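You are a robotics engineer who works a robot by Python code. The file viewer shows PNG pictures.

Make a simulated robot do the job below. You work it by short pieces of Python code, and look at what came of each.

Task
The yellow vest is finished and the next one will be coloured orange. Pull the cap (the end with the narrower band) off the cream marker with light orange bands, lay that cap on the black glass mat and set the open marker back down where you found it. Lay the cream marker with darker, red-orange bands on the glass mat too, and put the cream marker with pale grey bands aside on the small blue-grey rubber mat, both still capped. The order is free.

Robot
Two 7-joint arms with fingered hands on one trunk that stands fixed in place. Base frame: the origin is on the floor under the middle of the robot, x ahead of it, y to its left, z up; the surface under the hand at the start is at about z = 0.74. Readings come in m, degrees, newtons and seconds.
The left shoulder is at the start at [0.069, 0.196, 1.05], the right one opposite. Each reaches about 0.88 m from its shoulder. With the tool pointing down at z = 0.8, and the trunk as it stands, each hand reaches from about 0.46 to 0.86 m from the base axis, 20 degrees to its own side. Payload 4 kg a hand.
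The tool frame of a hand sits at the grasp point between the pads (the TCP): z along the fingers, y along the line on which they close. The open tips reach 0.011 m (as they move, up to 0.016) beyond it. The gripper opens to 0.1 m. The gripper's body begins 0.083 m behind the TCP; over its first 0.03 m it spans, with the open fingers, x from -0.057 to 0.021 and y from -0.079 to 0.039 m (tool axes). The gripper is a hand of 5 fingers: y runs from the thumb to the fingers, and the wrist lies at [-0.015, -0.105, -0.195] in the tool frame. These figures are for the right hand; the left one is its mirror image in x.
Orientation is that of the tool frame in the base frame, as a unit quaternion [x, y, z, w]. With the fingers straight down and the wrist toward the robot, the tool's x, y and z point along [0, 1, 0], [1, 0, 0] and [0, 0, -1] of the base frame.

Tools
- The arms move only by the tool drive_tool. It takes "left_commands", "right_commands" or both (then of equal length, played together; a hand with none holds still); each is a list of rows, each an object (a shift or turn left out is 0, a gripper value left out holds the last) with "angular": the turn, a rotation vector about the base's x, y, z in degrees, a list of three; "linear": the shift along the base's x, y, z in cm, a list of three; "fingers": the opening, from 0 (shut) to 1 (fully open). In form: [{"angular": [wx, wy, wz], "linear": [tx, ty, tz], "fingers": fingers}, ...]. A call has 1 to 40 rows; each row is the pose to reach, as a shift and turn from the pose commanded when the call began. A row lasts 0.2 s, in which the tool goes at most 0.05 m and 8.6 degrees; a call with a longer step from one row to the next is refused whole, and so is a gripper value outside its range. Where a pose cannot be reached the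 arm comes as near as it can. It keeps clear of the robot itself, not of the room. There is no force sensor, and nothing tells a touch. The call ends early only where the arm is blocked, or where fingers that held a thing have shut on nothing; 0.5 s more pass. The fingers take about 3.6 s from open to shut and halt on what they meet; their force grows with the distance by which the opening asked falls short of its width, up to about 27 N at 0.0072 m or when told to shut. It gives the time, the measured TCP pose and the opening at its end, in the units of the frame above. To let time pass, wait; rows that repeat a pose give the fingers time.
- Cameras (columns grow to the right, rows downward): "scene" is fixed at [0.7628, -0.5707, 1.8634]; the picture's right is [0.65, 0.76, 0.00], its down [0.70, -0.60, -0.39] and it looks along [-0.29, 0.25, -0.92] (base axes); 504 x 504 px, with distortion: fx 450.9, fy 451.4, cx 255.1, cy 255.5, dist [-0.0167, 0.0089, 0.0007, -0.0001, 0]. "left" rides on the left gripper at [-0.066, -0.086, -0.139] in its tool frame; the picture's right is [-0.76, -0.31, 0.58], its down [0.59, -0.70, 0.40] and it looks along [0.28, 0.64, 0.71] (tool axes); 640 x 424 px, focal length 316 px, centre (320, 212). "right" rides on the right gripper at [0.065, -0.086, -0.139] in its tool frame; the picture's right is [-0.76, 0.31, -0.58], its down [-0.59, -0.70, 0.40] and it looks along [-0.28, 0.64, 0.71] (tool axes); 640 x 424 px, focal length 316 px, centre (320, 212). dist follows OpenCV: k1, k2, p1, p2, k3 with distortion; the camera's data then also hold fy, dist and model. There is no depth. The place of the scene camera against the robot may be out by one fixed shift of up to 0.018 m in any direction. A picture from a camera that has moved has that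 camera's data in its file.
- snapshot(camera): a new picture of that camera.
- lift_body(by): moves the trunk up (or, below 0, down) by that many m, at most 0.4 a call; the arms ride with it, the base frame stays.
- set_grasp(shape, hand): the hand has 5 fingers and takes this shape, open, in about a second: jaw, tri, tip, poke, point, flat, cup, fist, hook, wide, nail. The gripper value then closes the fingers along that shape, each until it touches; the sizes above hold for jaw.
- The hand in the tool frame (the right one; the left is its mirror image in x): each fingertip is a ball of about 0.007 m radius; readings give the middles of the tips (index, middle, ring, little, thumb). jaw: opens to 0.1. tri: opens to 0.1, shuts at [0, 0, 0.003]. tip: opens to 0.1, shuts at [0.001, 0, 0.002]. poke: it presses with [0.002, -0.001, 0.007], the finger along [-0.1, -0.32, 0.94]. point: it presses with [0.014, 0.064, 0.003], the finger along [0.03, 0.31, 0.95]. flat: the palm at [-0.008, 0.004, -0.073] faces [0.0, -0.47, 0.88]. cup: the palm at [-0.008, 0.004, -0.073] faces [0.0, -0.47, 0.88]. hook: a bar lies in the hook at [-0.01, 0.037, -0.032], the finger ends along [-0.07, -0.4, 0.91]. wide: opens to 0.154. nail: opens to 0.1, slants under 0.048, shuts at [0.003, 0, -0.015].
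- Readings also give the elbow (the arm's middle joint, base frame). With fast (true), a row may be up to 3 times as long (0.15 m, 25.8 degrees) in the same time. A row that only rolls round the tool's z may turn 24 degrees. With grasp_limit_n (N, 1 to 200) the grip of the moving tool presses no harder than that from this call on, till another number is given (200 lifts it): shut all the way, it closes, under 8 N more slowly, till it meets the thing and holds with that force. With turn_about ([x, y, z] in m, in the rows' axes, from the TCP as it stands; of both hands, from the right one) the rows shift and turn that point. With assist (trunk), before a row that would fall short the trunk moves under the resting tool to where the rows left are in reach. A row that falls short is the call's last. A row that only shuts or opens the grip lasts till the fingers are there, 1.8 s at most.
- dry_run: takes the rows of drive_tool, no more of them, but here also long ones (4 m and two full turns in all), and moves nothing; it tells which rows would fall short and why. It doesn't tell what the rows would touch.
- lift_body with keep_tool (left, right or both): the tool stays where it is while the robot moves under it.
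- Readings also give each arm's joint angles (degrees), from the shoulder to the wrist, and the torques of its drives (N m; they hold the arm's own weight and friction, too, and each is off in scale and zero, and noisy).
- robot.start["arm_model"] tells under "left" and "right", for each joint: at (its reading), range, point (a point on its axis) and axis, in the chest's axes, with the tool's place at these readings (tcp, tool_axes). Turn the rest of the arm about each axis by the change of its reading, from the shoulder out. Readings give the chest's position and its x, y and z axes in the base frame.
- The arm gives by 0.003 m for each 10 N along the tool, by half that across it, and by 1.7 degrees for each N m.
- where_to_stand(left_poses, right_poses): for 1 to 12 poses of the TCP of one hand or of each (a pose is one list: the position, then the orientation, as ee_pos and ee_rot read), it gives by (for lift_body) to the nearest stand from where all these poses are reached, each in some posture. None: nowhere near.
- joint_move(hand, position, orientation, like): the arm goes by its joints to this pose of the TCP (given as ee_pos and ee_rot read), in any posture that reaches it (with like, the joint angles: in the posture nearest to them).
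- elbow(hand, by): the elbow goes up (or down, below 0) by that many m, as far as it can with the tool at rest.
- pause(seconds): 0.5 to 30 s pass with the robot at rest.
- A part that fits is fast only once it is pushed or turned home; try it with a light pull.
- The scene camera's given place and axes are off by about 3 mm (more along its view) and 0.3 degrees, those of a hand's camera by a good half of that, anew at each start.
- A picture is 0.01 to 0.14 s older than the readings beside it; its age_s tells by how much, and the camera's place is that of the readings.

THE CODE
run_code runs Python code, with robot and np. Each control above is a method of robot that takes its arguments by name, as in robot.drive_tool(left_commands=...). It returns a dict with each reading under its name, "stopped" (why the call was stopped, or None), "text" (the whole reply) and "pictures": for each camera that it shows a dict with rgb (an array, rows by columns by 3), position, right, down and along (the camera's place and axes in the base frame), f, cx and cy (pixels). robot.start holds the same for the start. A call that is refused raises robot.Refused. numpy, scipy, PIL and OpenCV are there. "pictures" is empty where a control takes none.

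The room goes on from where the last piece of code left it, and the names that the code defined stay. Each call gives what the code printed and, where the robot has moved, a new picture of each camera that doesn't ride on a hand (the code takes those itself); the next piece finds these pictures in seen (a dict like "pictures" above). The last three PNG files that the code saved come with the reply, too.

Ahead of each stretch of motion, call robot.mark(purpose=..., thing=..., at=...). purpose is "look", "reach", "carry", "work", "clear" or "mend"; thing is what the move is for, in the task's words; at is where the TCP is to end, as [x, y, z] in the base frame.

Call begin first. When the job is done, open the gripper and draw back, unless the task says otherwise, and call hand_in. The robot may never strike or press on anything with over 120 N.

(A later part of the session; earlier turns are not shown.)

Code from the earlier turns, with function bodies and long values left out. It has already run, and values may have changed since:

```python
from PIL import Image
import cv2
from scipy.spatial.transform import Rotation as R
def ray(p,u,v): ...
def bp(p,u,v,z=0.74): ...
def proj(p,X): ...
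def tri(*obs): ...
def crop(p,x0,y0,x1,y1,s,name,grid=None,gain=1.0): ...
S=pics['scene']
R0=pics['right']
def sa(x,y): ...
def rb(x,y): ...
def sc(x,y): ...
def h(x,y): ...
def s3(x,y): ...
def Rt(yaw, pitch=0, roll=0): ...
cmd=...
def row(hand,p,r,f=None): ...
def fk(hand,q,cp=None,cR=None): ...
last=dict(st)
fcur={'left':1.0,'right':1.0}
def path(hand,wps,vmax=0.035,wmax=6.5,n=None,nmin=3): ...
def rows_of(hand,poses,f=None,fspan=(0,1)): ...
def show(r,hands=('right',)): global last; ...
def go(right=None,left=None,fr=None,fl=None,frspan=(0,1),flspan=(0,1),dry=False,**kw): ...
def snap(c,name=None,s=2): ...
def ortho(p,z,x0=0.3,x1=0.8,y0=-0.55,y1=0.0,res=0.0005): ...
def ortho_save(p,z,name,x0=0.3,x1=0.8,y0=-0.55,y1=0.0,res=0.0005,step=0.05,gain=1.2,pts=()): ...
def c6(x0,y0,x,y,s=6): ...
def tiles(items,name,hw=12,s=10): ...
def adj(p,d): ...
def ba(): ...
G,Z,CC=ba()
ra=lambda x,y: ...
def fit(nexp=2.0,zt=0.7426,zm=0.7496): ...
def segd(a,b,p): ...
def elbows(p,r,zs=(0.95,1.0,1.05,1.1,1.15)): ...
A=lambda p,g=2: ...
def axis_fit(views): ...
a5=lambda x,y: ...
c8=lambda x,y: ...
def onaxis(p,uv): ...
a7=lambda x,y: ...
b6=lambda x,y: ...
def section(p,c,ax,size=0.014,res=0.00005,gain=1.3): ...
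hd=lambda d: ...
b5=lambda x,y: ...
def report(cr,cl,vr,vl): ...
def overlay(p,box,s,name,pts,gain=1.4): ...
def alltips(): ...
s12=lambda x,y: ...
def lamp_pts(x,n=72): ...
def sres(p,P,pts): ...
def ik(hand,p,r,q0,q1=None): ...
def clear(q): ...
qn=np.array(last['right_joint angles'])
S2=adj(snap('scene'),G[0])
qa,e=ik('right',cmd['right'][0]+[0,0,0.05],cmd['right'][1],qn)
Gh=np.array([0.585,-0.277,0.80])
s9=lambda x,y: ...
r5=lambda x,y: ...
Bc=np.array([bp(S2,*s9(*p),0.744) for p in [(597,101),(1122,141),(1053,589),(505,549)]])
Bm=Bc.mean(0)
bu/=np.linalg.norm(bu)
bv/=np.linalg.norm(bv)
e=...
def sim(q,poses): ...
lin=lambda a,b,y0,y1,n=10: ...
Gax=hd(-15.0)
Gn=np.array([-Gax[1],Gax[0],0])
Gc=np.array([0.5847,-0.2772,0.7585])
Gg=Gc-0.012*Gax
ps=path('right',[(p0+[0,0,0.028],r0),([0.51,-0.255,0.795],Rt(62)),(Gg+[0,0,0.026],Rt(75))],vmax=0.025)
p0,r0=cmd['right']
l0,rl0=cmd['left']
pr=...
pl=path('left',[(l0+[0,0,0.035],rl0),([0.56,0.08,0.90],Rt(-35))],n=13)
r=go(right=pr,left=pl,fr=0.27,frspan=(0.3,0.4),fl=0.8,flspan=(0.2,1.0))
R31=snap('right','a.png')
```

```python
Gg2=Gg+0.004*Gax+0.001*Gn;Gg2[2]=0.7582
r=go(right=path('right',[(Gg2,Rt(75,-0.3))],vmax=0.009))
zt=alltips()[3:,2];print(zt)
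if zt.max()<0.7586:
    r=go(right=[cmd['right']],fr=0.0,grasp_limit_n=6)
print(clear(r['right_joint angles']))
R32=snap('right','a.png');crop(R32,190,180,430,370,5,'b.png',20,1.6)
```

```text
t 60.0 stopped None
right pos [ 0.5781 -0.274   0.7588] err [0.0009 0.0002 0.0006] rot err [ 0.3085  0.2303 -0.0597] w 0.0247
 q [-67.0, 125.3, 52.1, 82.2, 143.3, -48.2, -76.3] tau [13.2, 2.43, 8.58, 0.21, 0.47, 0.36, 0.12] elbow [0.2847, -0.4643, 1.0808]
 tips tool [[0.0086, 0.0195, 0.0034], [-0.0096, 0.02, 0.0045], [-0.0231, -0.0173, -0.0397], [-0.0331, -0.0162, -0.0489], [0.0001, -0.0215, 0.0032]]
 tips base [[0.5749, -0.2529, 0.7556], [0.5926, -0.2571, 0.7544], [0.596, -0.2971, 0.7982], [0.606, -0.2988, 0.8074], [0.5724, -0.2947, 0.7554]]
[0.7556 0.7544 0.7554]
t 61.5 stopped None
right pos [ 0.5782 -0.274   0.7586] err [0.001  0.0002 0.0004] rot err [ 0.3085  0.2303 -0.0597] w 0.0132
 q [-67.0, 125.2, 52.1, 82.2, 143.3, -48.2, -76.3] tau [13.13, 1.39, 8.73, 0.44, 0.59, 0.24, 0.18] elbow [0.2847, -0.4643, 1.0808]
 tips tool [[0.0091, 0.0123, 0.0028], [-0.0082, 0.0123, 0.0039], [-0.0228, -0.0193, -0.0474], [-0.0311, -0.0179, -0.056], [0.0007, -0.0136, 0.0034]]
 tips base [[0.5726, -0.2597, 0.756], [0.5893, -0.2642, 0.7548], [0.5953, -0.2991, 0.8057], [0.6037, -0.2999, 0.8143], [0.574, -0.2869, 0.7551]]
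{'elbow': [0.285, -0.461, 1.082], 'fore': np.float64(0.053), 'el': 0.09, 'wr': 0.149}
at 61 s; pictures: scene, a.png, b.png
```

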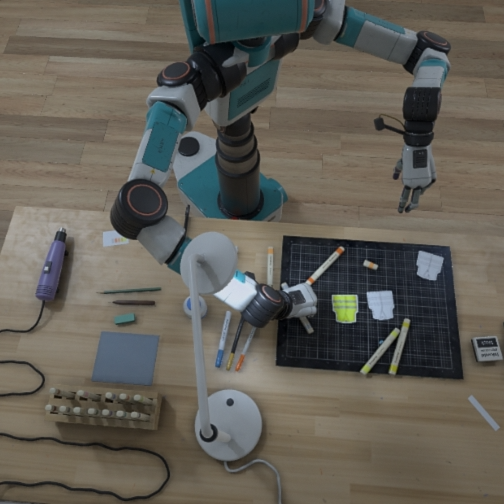

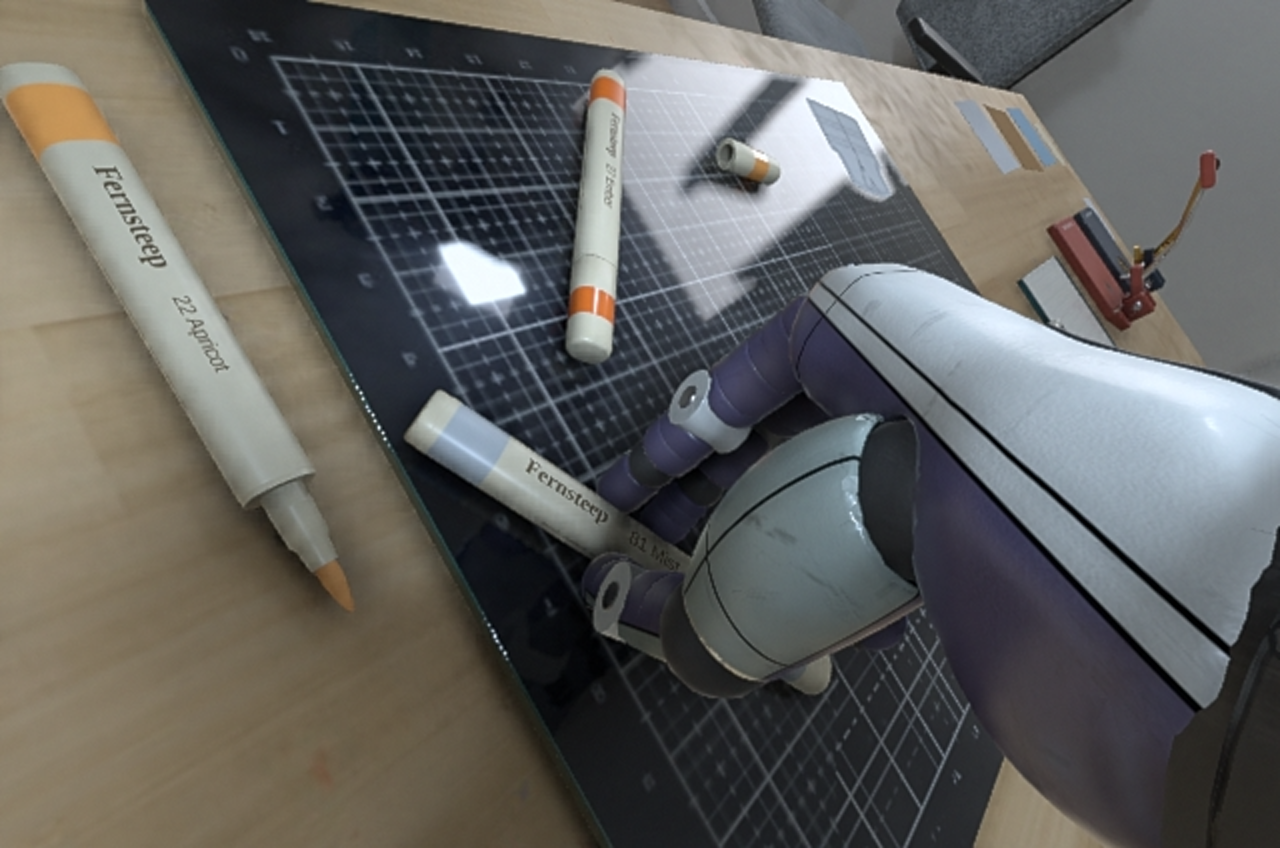

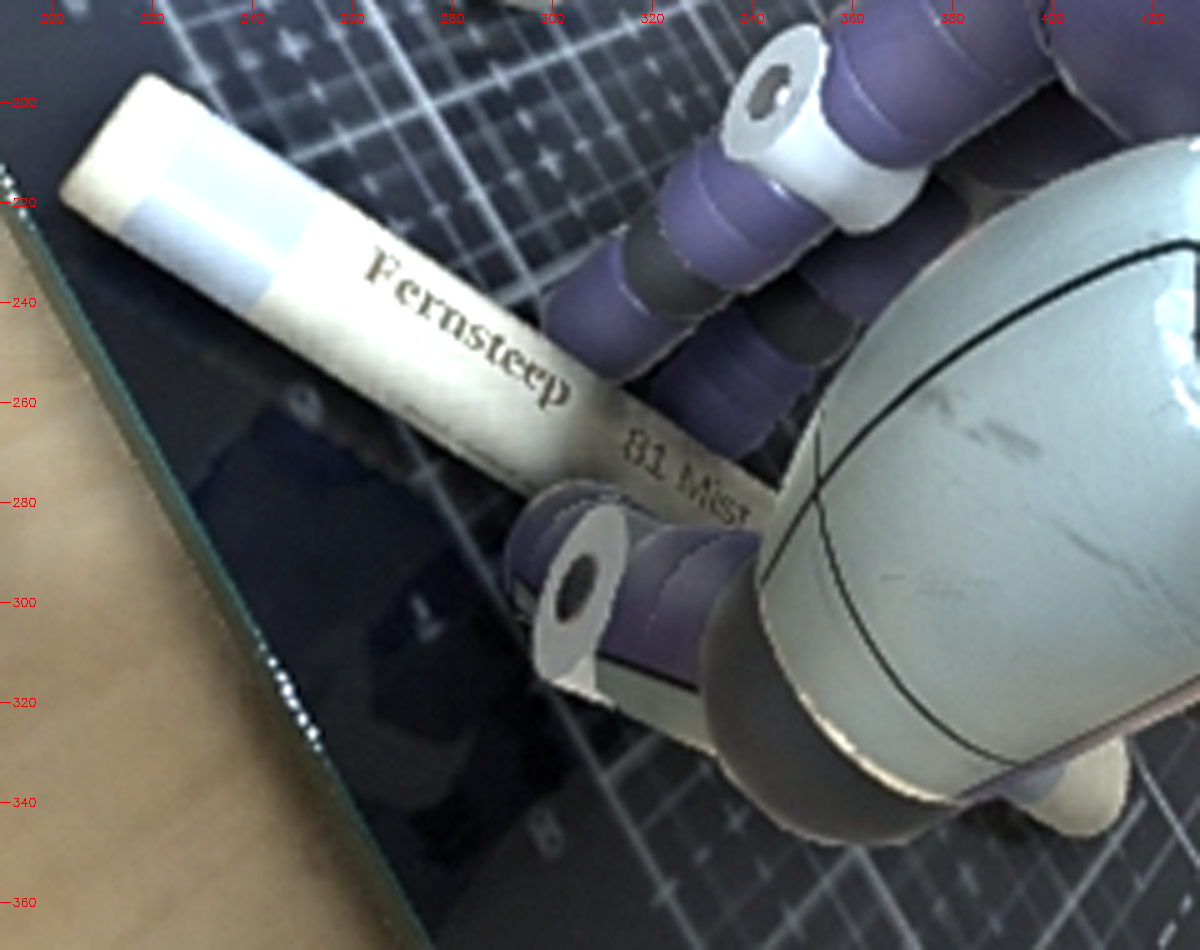

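```python
Gp=np.array([0.400,-0.6707,0.7532]);RGp=Rt(-8,-0.3)
p0,r0=cmd['right']
lift=[(p0+[-0.0,0,0.005],r0),(p0+[-0.001,0,0.012],r0),(p0+[-0.003,0,0.02],r0)]
wps=[([0.48,-0.305,0.803],Rt(55,-0.3)),([0.375,-0.41,0.83],Rt(24,-0.3)),([0.348,-0.55,0.828],Rt(2,-0.3)),(Gp+[-0.003,0.006,0.04],Rt(-7.5,-0.3)),(Gp+[0,0,0.02],RGp)]
sv=cmd['right'];cmd['right']=lift[-1];ps=path('right',wps,vmax=0.032);cmd['right']=sv
for (p,rr),q in zip(lift+ps,sim(last['right_joint angles'],lift+ps)):
    m=[p+rr.apply([x,0,0.004]) for x in np.linspace(-0.082,0.066,15)]
    print(np.round(p,3),np.round(q),clear(q),'bottle',round(min(np.hypot(a[0]-0.42,a[1]-0.474) for a in m)-0.036,3))
robot.mark(purpose='carry',thing='cream marker with pale grey bands',at=Gp.tolist())
r=go(right=lift)
R33=snap('right');crop(R33,190,180,430,370,5,'b.png',20,1.6)
```

```text
[ 0.577 -0.274  0.763] [-66. 125.  52.  82. 143. -48. -76.] {'elbow': [0.284, -0.462, 1.084], 'fore': np.float64(0.051), 'el': 0.09, 'wr': 0.145} bottle 0.701
[ 0.576 -0.274  0.77 ] [-65. 125.  52.  83. 143. -49. -75.] {'elbow': [0.281, -0.463, 1.088], 'fore': np.float64(0.048), 'el': 0.091, 'wr': 0.138} bottle 0.701
[ 0.574 -0.274  0.778] [-64. 124.  51.  84. 142. -49. -74.] {'elbow': [0.278, -0.465, 1.092], 'fore': np.float64(0.044), 'el': 0.093, 'wr': 0.131} bottle 0.701
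[ 0.566 -0.275  0.78 ] [-62. 123.  50.  87. 141. -48. -72.] {'elbow': [0.27, -0.471, 1.095], 'fore': np.float64(0.045), 'el': 0.102, 'wr': 0.127} bottle 0.699
[ 0.545 -0.28   0.786] [-58. 118.  47.  94. 137. -44. -65.] {'elbow': [0.245, -0.486, 1.101], 'fore': np.float64(0.052), 'el': 0.127, 'wr': 0.118} bottle 0.697
[ 0.517 -0.289  0.793] [-50. 113.  41. 102. 130. -41. -55.] {'elbow': [0.21, -0.504, 1.105], 'fore': np.float64(0.063), 'el': 0.164, 'wr': 0.098} bottle 0.698
[ 0.49 -0.3   0.8 ] [-42. 106.  35. 109. 120. -40. -44.] {'elbow': [0.171, -0.52, 1.099], 'fore': np.float64(0.077), 'el': 0.206, 'wr': 0.081} bottle 0.703
[ 0.465 -0.313  0.807] [-34.  97.  31. 115. 109. -43. -31.] {'elbow': [0.129, -0.533, 1.075], 'fore': np.float64(0.089), 'el': 0.254, 'wr': 0.074} bottle 0.71
[ 0.44  -0.331  0.814] [-28.  85.  33. 121.  97. -52. -22.] {'elbow': [0.081, -0.538, 1.024], 'fore': np.float64(0.094), 'el': 0.311, 'wr': 0.076} bottle 0.723
[ 0.416 -0.352  0.821] [-28.  74.  40. 125.  90. -62. -16.] {'elbow': [0.042, -0.53, 0.976], 'fore': np.float64(0.104), 'el': 0.361, 'wr': 0.086} bottle 0.74
[ 0.395 -0.376  0.827] [-30.  67.  47. 127.  87. -68. -13.] {'elbow': [0.012, -0.519, 0.947], 'fore': np.float64(0.12), 'el': 0.397, 'wr': 0.102} bottle 0.76
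[ 0.379 -0.401  0.83 ] [-31.  62.  52. 128.  85. -72. -12.] {'elbow': [-0.01, -0.508, 0.929], 'fore': np.float64(0.136), 'el': 0.422, 'wr': 0.118} bottle 0.782
[ 0.369 -0.426  0.83 ] [-32.  58.  56. 127.  83. -74. -11.] {'elbow': [-0.024, -0.5, 0.919], 'fore': np.float64(0.15), 'el': 0.439, 'wr': 0.132} bottle 0.806
[ 0.361 -0.456  0.83 ] [-33.  56.  59. 125.  81. -75. -10.] {'elbow': [-0.035, -0.493, 0.913], 'fore': np.float64(0.165), 'el': 0.451, 'wr': 0.147} bottle 0.834
[ 0.354 -0.488  0.829] [-33.  54.  61. 122.  80. -76. -10.] {'elbow': [-0.042, -0.489, 0.909], 'fore': np.float64(0.18), 'el': 0.458, 'wr': 0.162} bottle 0.864
[ 0.35  -0.519  0.829] [-34.  54.  63. 118.  79. -76. -11.] {'elbow': [-0.045, -0.487, 0.907], 'fore': np.float64(0.193), 'el': 0.461, 'wr': 0.175} bottle 0.895
[ 0.348 -0.55   0.828] [-33.  54.  64. 114.  78. -76. -11.] {'elbow': [-0.044, -0.488, 0.909], 'fore': np.float64(0.206), 'el': 0.46, 'wr': 0.188} bottle 0.925
[ 0.354 -0.58   0.825] [-33.  56.  63. 108.  78. -75. -13.] {'elbow': [-0.036, -0.494, 0.914], 'fore': np.float64(0.215), 'el': 0.45, 'wr': 0.197} bottle 0.955
[ 0.368 -0.613  0.819] [-31.  59.  61. 101.  78. -72. -14.] {'elbow': [-0.02, -0.502, 0.922], 'fore': np.float64(0.222), 'el': 0.434, 'wr': 0.204} bottle 0.986
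[ 0.383 -0.641  0.809] [-29.  62.  57.  93.  78. -69. -15.] {'elbow': [-0.003, -0.511, 0.933], 'fore': np.float64(0.23), 'el': 0.415, 'wr': 0.212} bottle 1.014
[ 0.395 -0.661  0.797] [-27.  65.  53.  87.  79. -65. -17.] {'elbow': [0.01, -0.516, 0.94], 'fore': np.float64(0.239), 'el': 0.401, 'wr': 0.221} bottle 1.034
[ 0.399 -0.669  0.782] [-26.  66.  49.  85.  80. -63. -18.] {'elbow': [0.015, -0.517, 0.94], 'fore': np.float64(0.248), 'el': 0.397, 'wr': 0.23} bottle 1.042
[ 0.4   -0.671  0.773] [-26.  66.  48.  84.  80. -61. -18.] {'elbow': [0.016, -0.517, 0.939], 'fore': np.float64(0.253), 'el': 0.396, 'wr': 0.235} bottle 1.043
t 62.6 stopped None
right pos [ 0.5737 -0.2736  0.7768] err [-0.0005  0.0006 -0.0014] rot err [ 0.3085  0.2303 -0.0597] w 0.0132
 q [-64.2, 124.1, 51.6, 84.2, 142.3, -49.3, -74.3] tau [13.37, 2.41, 8.54, 0.42, 0.74, 0.24, 0.08] elbow [0.2767, -0.4688, 1.0922]
 tips tool [[0.0091, 0.0123, 0.0028], [-0.0082, 0.0123, 0.0039], [-0.0225, -0.0186, -0.0544], [-0.0328, -0.0172, -0.0633], [0.0007, -0.0136, 0.0034]]
 tips base [[0.5681, -0.2593, 0.7742], [0.5848, -0.2638, 0.773], [0.5907, -0.298, 0.8309], [0.6011, -0.2994, 0.8398], [0.5695, -0.2865, 0.7733]]
at 63 s; pictures: scene, b.png
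```

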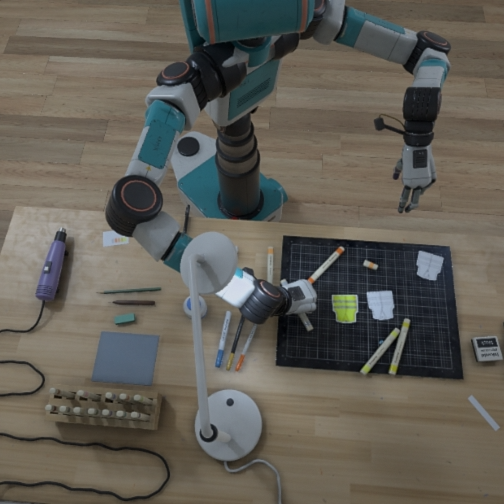

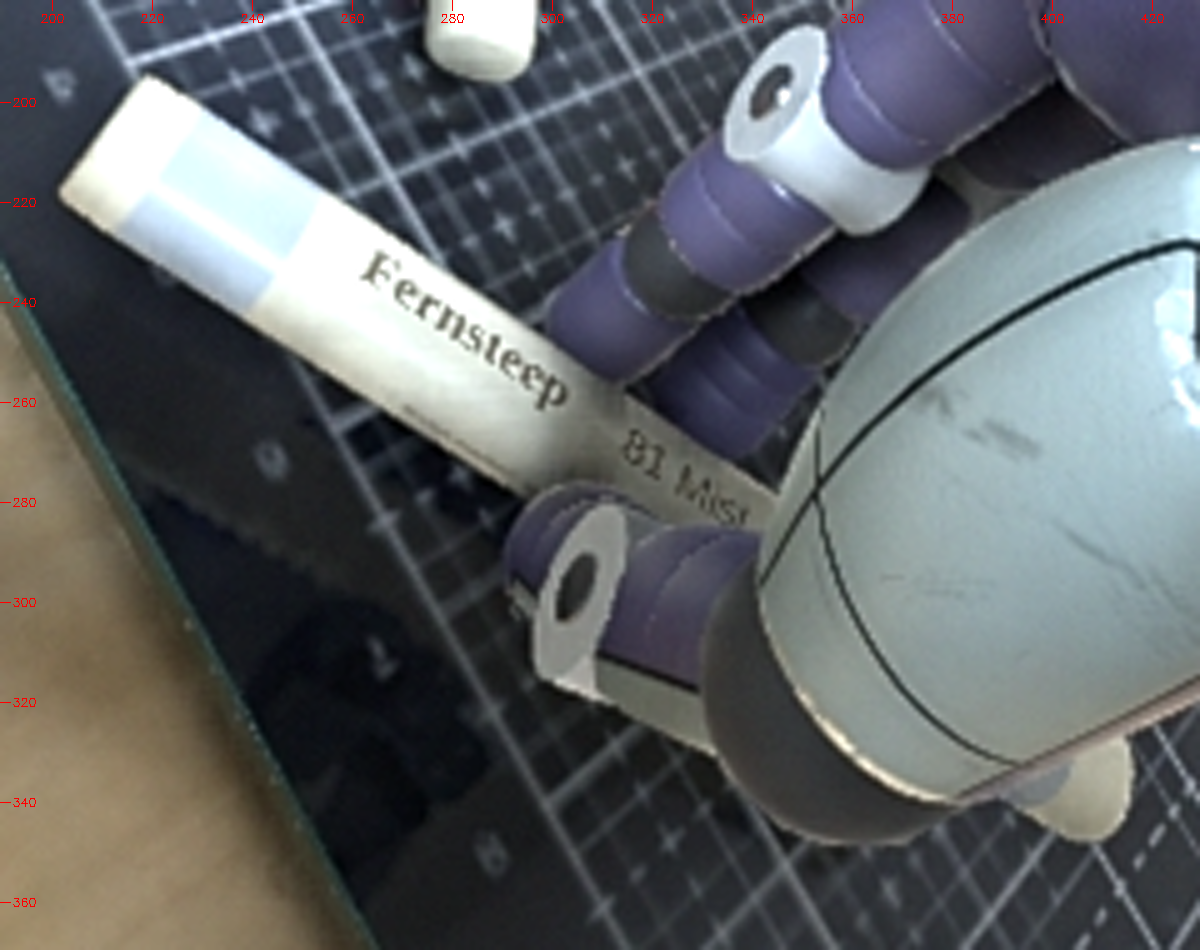

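```python
wps=[([0.478,-0.303,0.808],Rt(55,-0.3)),([0.37,-0.405,0.842],Rt(23,-0.3)),([0.345,-0.55,0.836],Rt(2,-0.3)),(Gp+[-0.003,0.006,0.04],Rt(-7.5,-0.3)),(Gp+[0,0,0.018],RGp)]
ps=path('right',wps,vmax=0.03)
bc=[];lc=[]
for (p,rr),q in zip(ps,sim(last['right_joint angles'],ps)):
    m=[p+rr.apply([x,0,0.004]) for x in np.linspace(-0.082,0.066,15)]
    bc.append(min(np.hypot(max(np.hypot(a[0]-0.42,a[1]+0.474)-0.028,0),max(a[2]-0.803,0)) for a in m)-0.008)
    c_=clear(q);lc.append(min(c_['fore'],c_['wr'],c_['el']))
print(len(ps),min(bc),min(lc))
if min(bc)>0.02 and min(lc)>0.035:
    r=go(right=ps)
    R34=snap('right','a.png')
    pR=np.array(last['right_ee_pos']);qR=R.from_quat(last['right_ee_rot'])
    ortho_save(A(R34),0.7435,'b.png',0.28,0.53,-0.81,-0.56,0.00025,step=0.025,gain=1.4,pts=[pR+qR.apply([x,-0.001,0]) for x in (-0.074,0,0.059)])
```

```text
22 0.024239386510654277 0.045
t 67.5 stopped None
right pos [ 0.4008 -0.6715  0.7725] err [ 0.0008 -0.0008  0.0013] rot err [ 0.0075 -0.1878  0.1348] w 0.0124
 q [-22.5, 64.2, 46.7, 83.9, 78.2, -63.1, -18.6] tau [1.31, 15.84, 9.19, 4.72, 0.19, 0.84, 0.21] elbow [0.0174, -0.5158, 0.9312]
 tips tool [[0.0078, 0.012, 0.0032], [-0.0086, 0.0118, 0.0034], [-0.0233, -0.0197, -0.0555], [-0.0328, -0.0172, -0.0633], [-0.0002, -0.0139, 0.0028]]
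 tips base [[0.4138, -0.6654, 0.7694], [0.4113, -0.6816, 0.7692], [0.3776, -0.6919, 0.8278], [0.3787, -0.7016, 0.8356], [0.387, -0.6698, 0.7696]]
at 67 s; pictures: scene, a.png, b.png
```

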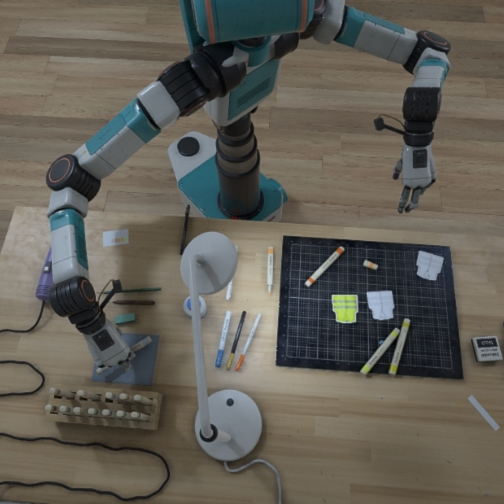

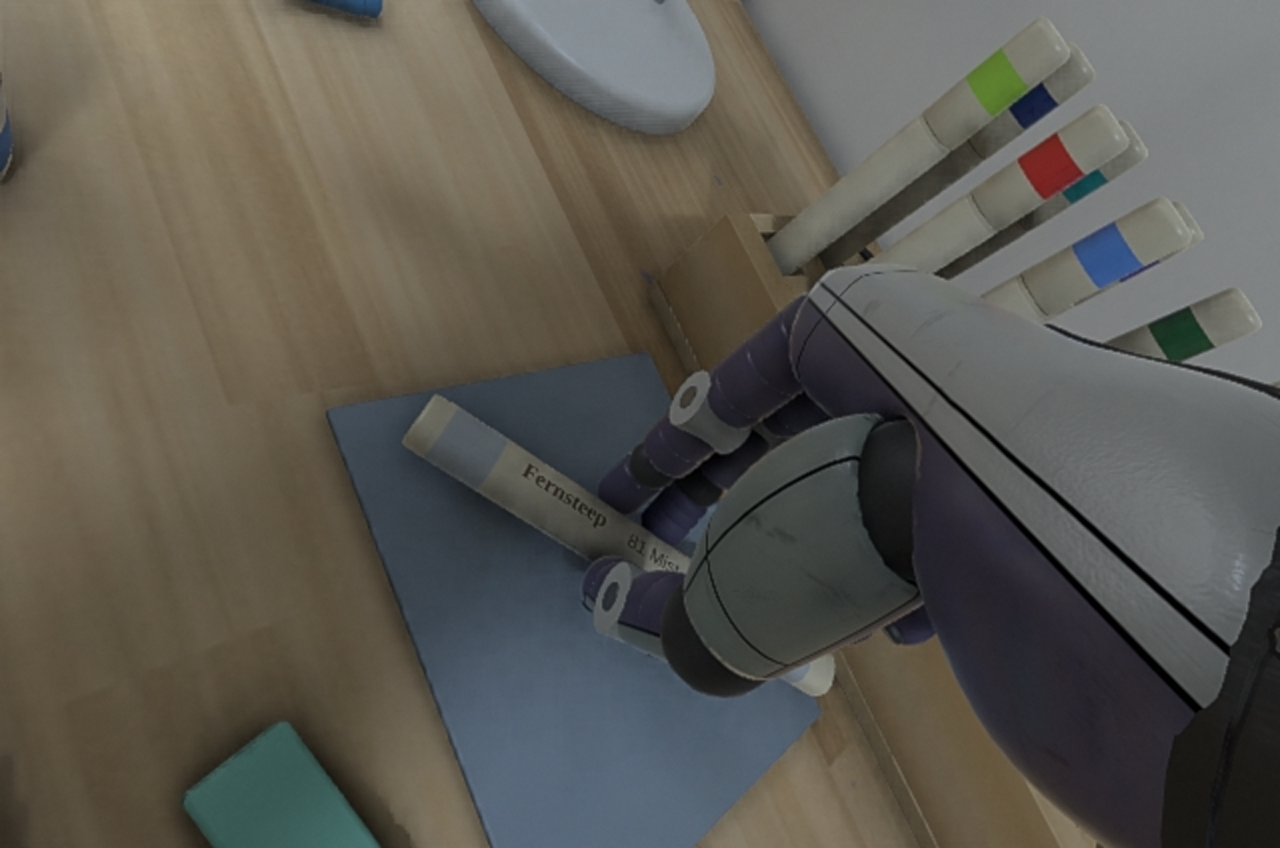

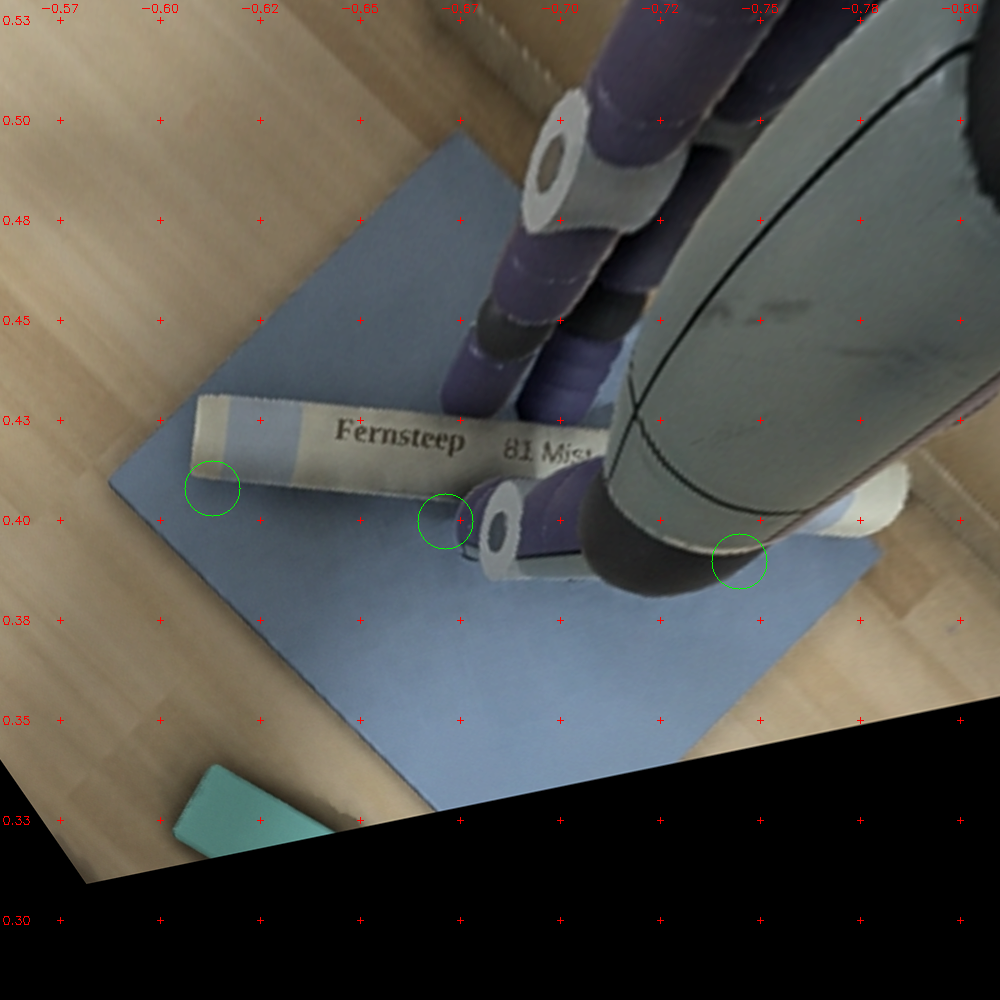

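```python
Gp2=Gp+[0,-0.0015,-0.0007]
r=go(right=path('right',[(Gp2,RGp)],n=4))
R35=snap('right','a.png')
```

```text
t 68.5 stopped None
right pos [ 0.401  -0.6734  0.755 ] err [ 0.001  -0.0012  0.0025] rot err [ 0.0079 -0.1878 -0.0268] w 0.0125
 q [-21.7, 63.5, 44.4, 82.9, 78.1, -61.1, -19.6] tau [1.18, 14.85, 6.64, 4.72, 0.31, 0.53, 0.17] elbow [0.0186, -0.5136, 0.9228]
 tips tool [[0.0078, 0.012, 0.0032], [-0.0086, 0.0118, 0.0034], [-0.0233, -0.0197, -0.0555], [-0.0328, -0.0172, -0.0633], [0.0012, -0.0145, 0.0023]]
 tips base [[0.414, -0.6674, 0.7519], [0.4115, -0.6836, 0.7517], [0.3778, -0.6937, 0.8103], [0.3789, -0.7034, 0.8181], [0.3868, -0.6702, 0.7526]]
at 69 s; pictures: scene, a.png
```

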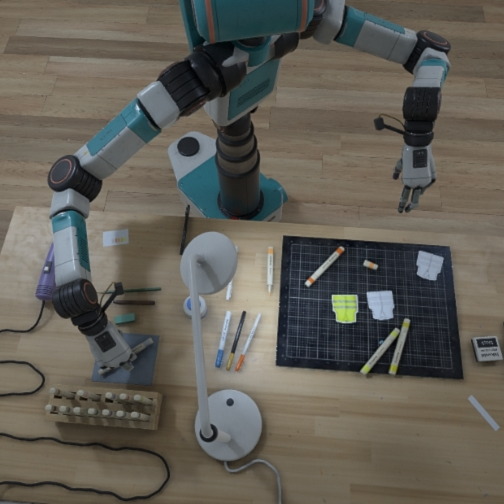

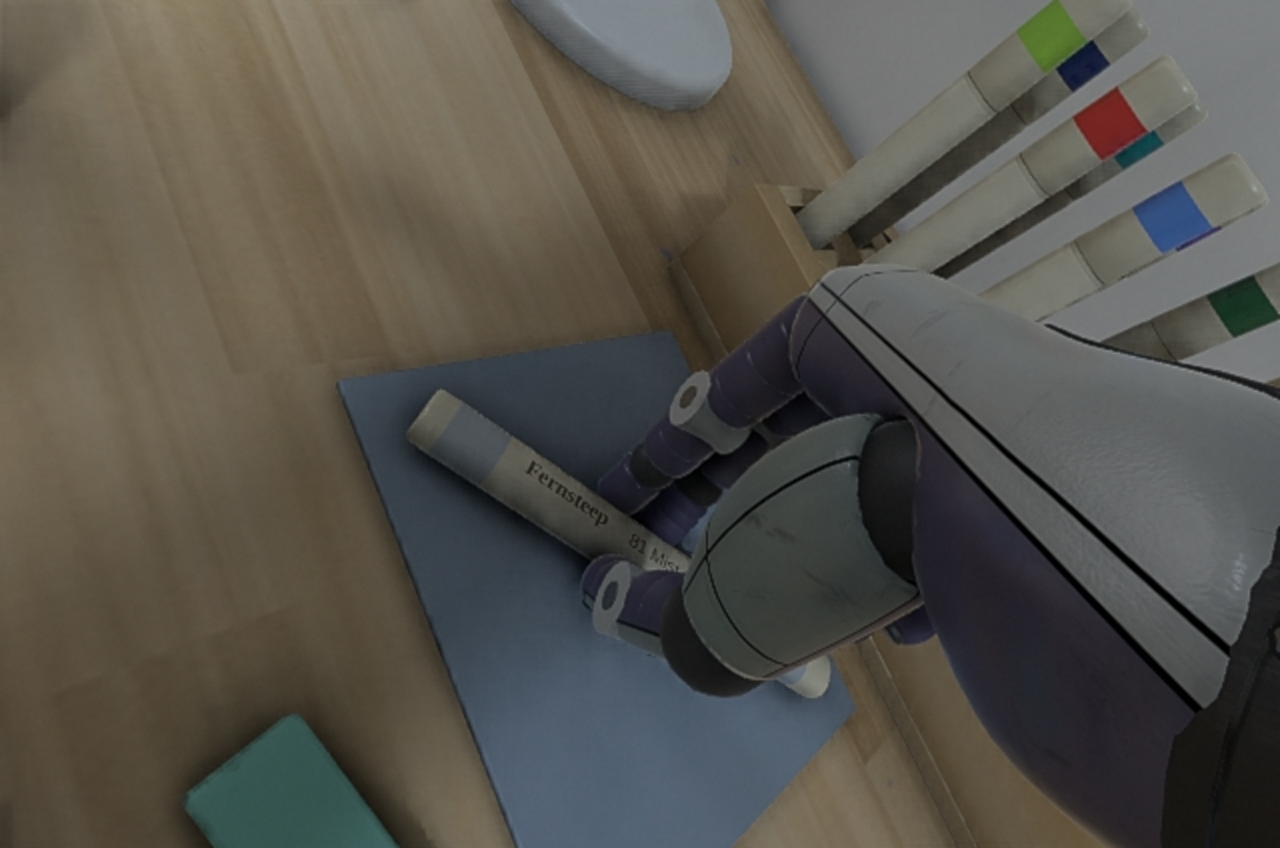

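```python
End=np.array([0.31,-0.58,0.92])
robot.mark(purpose='clear',thing='cream marker with pale grey bands',at=End.tolist())
p0,r0=cmd['right'];p1=p0+[0,0,0.002]
r=robot.drive_tool(right_commands=[row('right',p1,r0,0.0),row('right',p1,r0,0.28)]);cmd['right']=(p1,r0);fcur['right']=0.28;show(r)
if r['right_gripper_width']>0.02:
    r=go(right=path('right',[(p1+[-0.001,0.001,0.035],r0),(End,Rt(0))],vmax=0.03),fr=0.8,frspan=(0.25,1.0))
R36=snap('right','a.png')
S3=snap('scene','b.png',3)
d=np.abs(S3['rgb'].astype(float)-S['rgb']*(S3['rgb'][400:].mean()/S['rgb'][400:].mean())).max(2)
Image.fromarray(cv2.resize(np.clip(d*4,0,255).astype(np.uint8),None,fx=2,fy=2)).save('c.png')
```

```text
t 70.4 stopped None
right pos [ 0.4012 -0.6734  0.7546] err [ 0.0012 -0.0012  0.0001] rot err [0.1053 0.049  0.135 ] w 0.0295
 q [-21.6, 63.6, 44.3, 82.8, 78.2, -61.2, -19.5] tau [1.48, 15.5, 8.63, 5.32, 0.11, 0.81, 0.14] elbow [0.0185, -0.5126, 0.9259]
 tips tool [[0.0091, 0.0212, 0.004], [-0.0084, 0.0208, 0.0043], [-0.0249, -0.0162, -0.0408], [-0.0331, -0.0163, -0.0503], [0.0002, -0.0251, 0.0033]]
 tips base [[0.4235, -0.6673, 0.7507], [0.4207, -0.6846, 0.7504], [0.3816, -0.6959, 0.7953], [0.3803, -0.704, 0.8048], [0.3764, -0.6698, 0.7512]]
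t 72.9 stopped None
right pos [ 0.3105 -0.5783  0.9194] err [ 0.0005  0.0017 -0.0006] rot err [ 0.081 -0.081 -0.081] w 0.0745
 q [-27.4, 56.6, 78.3, 110.9, 82.4, -94.7, -11.8] tau [-0.78, 13.25, 7.9, 3.55, 0.27, 0.82, 0.13] elbow [-0.025, -0.4985, 0.9174]
 tips tool [[0.009, 0.0444, 0.0031], [-0.0094, 0.0454, 0.0038], [-0.0228, -0.0161, -0.0413], [-0.0325, -0.0153, -0.0491], [0.001, -0.0461, 0.0031]]
 tips base [[0.3549, -0.5694, 0.9164], [0.3559, -0.5878, 0.9157], [0.2943, -0.6011, 0.9606], [0.2951, -0.6108, 0.9684], [0.2644, -0.5772, 0.9162]]
at 73 s; pictures: scene, a.png, b.png, c.png
```

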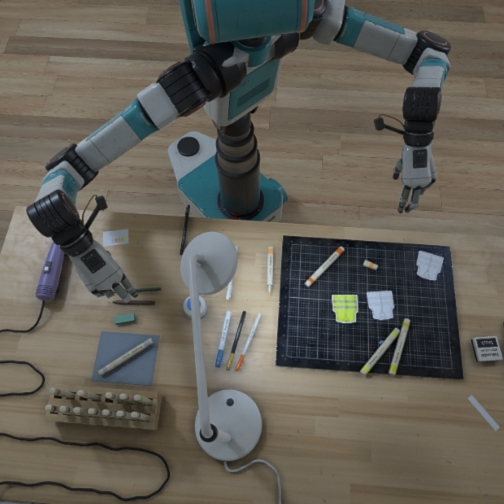

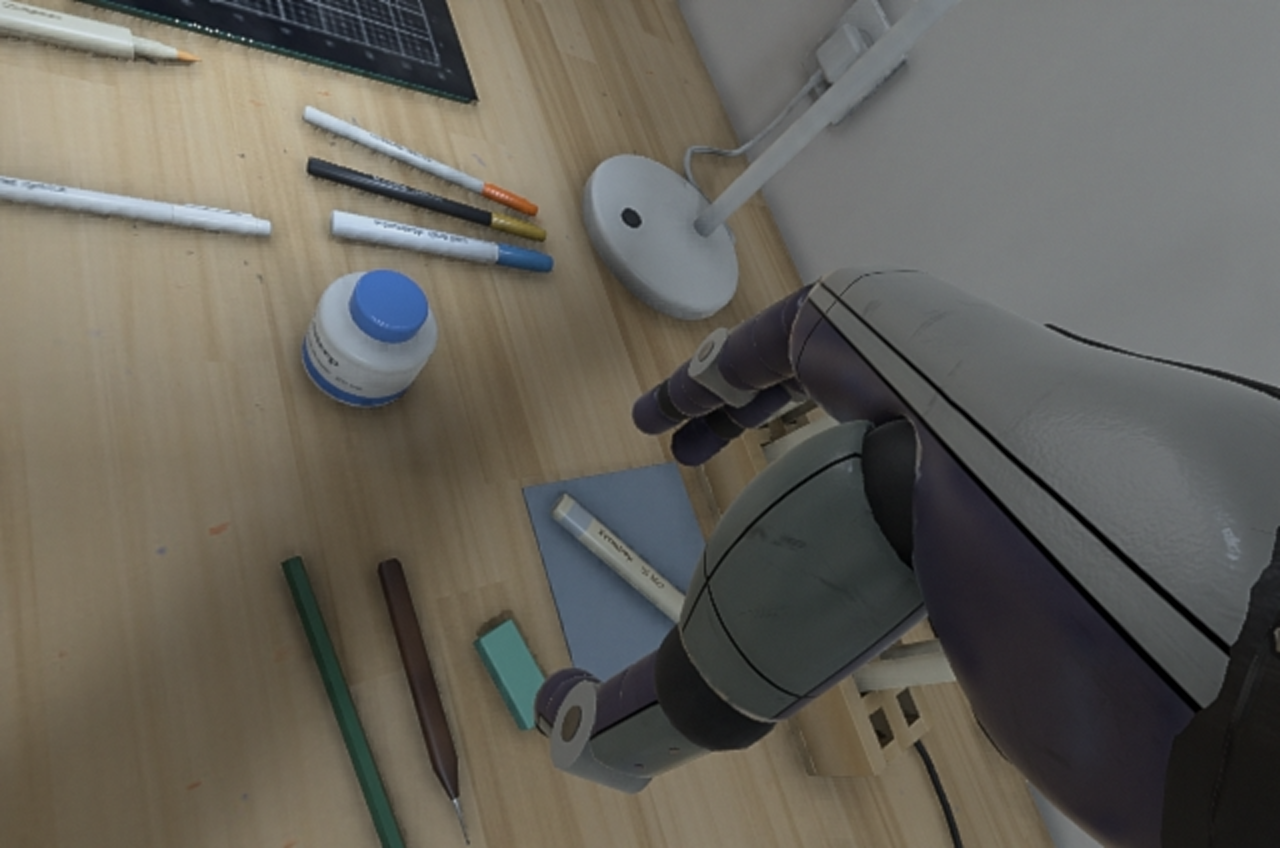

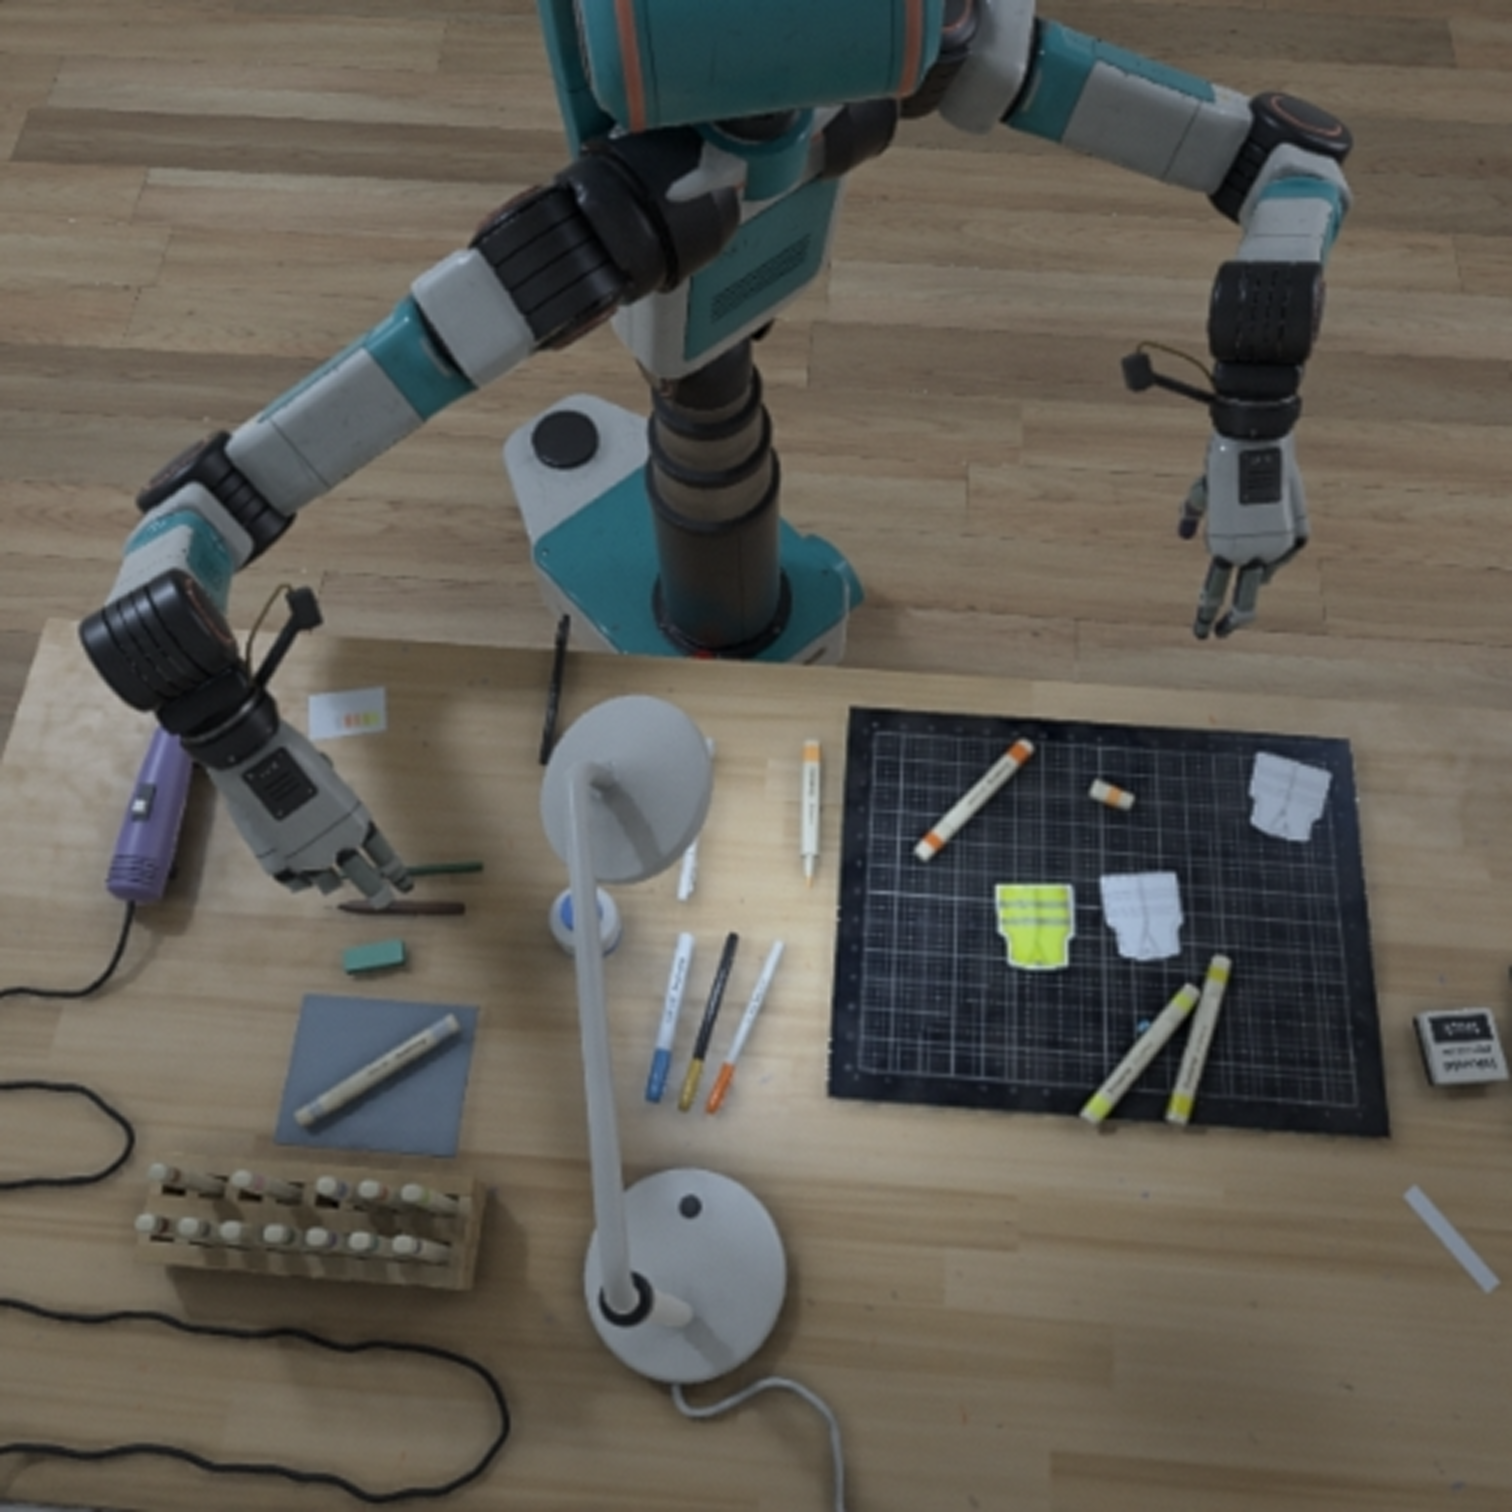

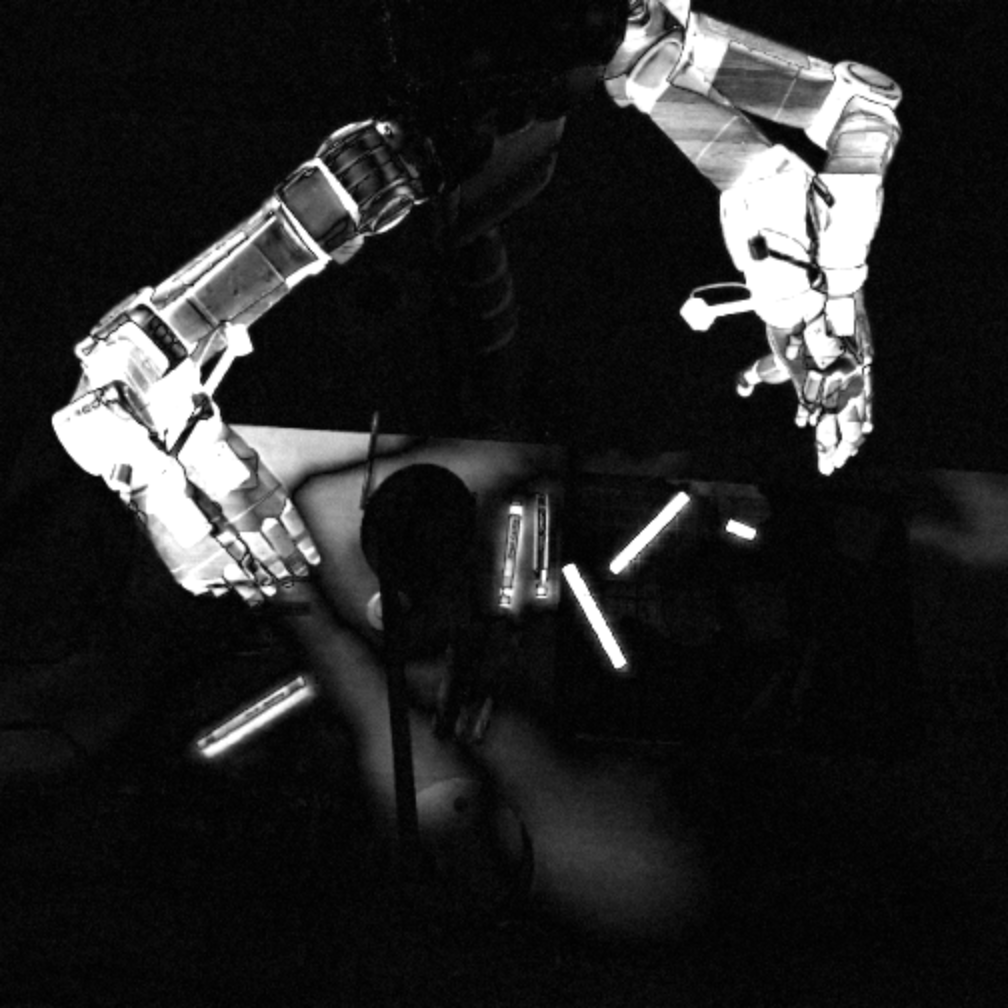

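Request:
hand_in()

```text
Handed in.
```

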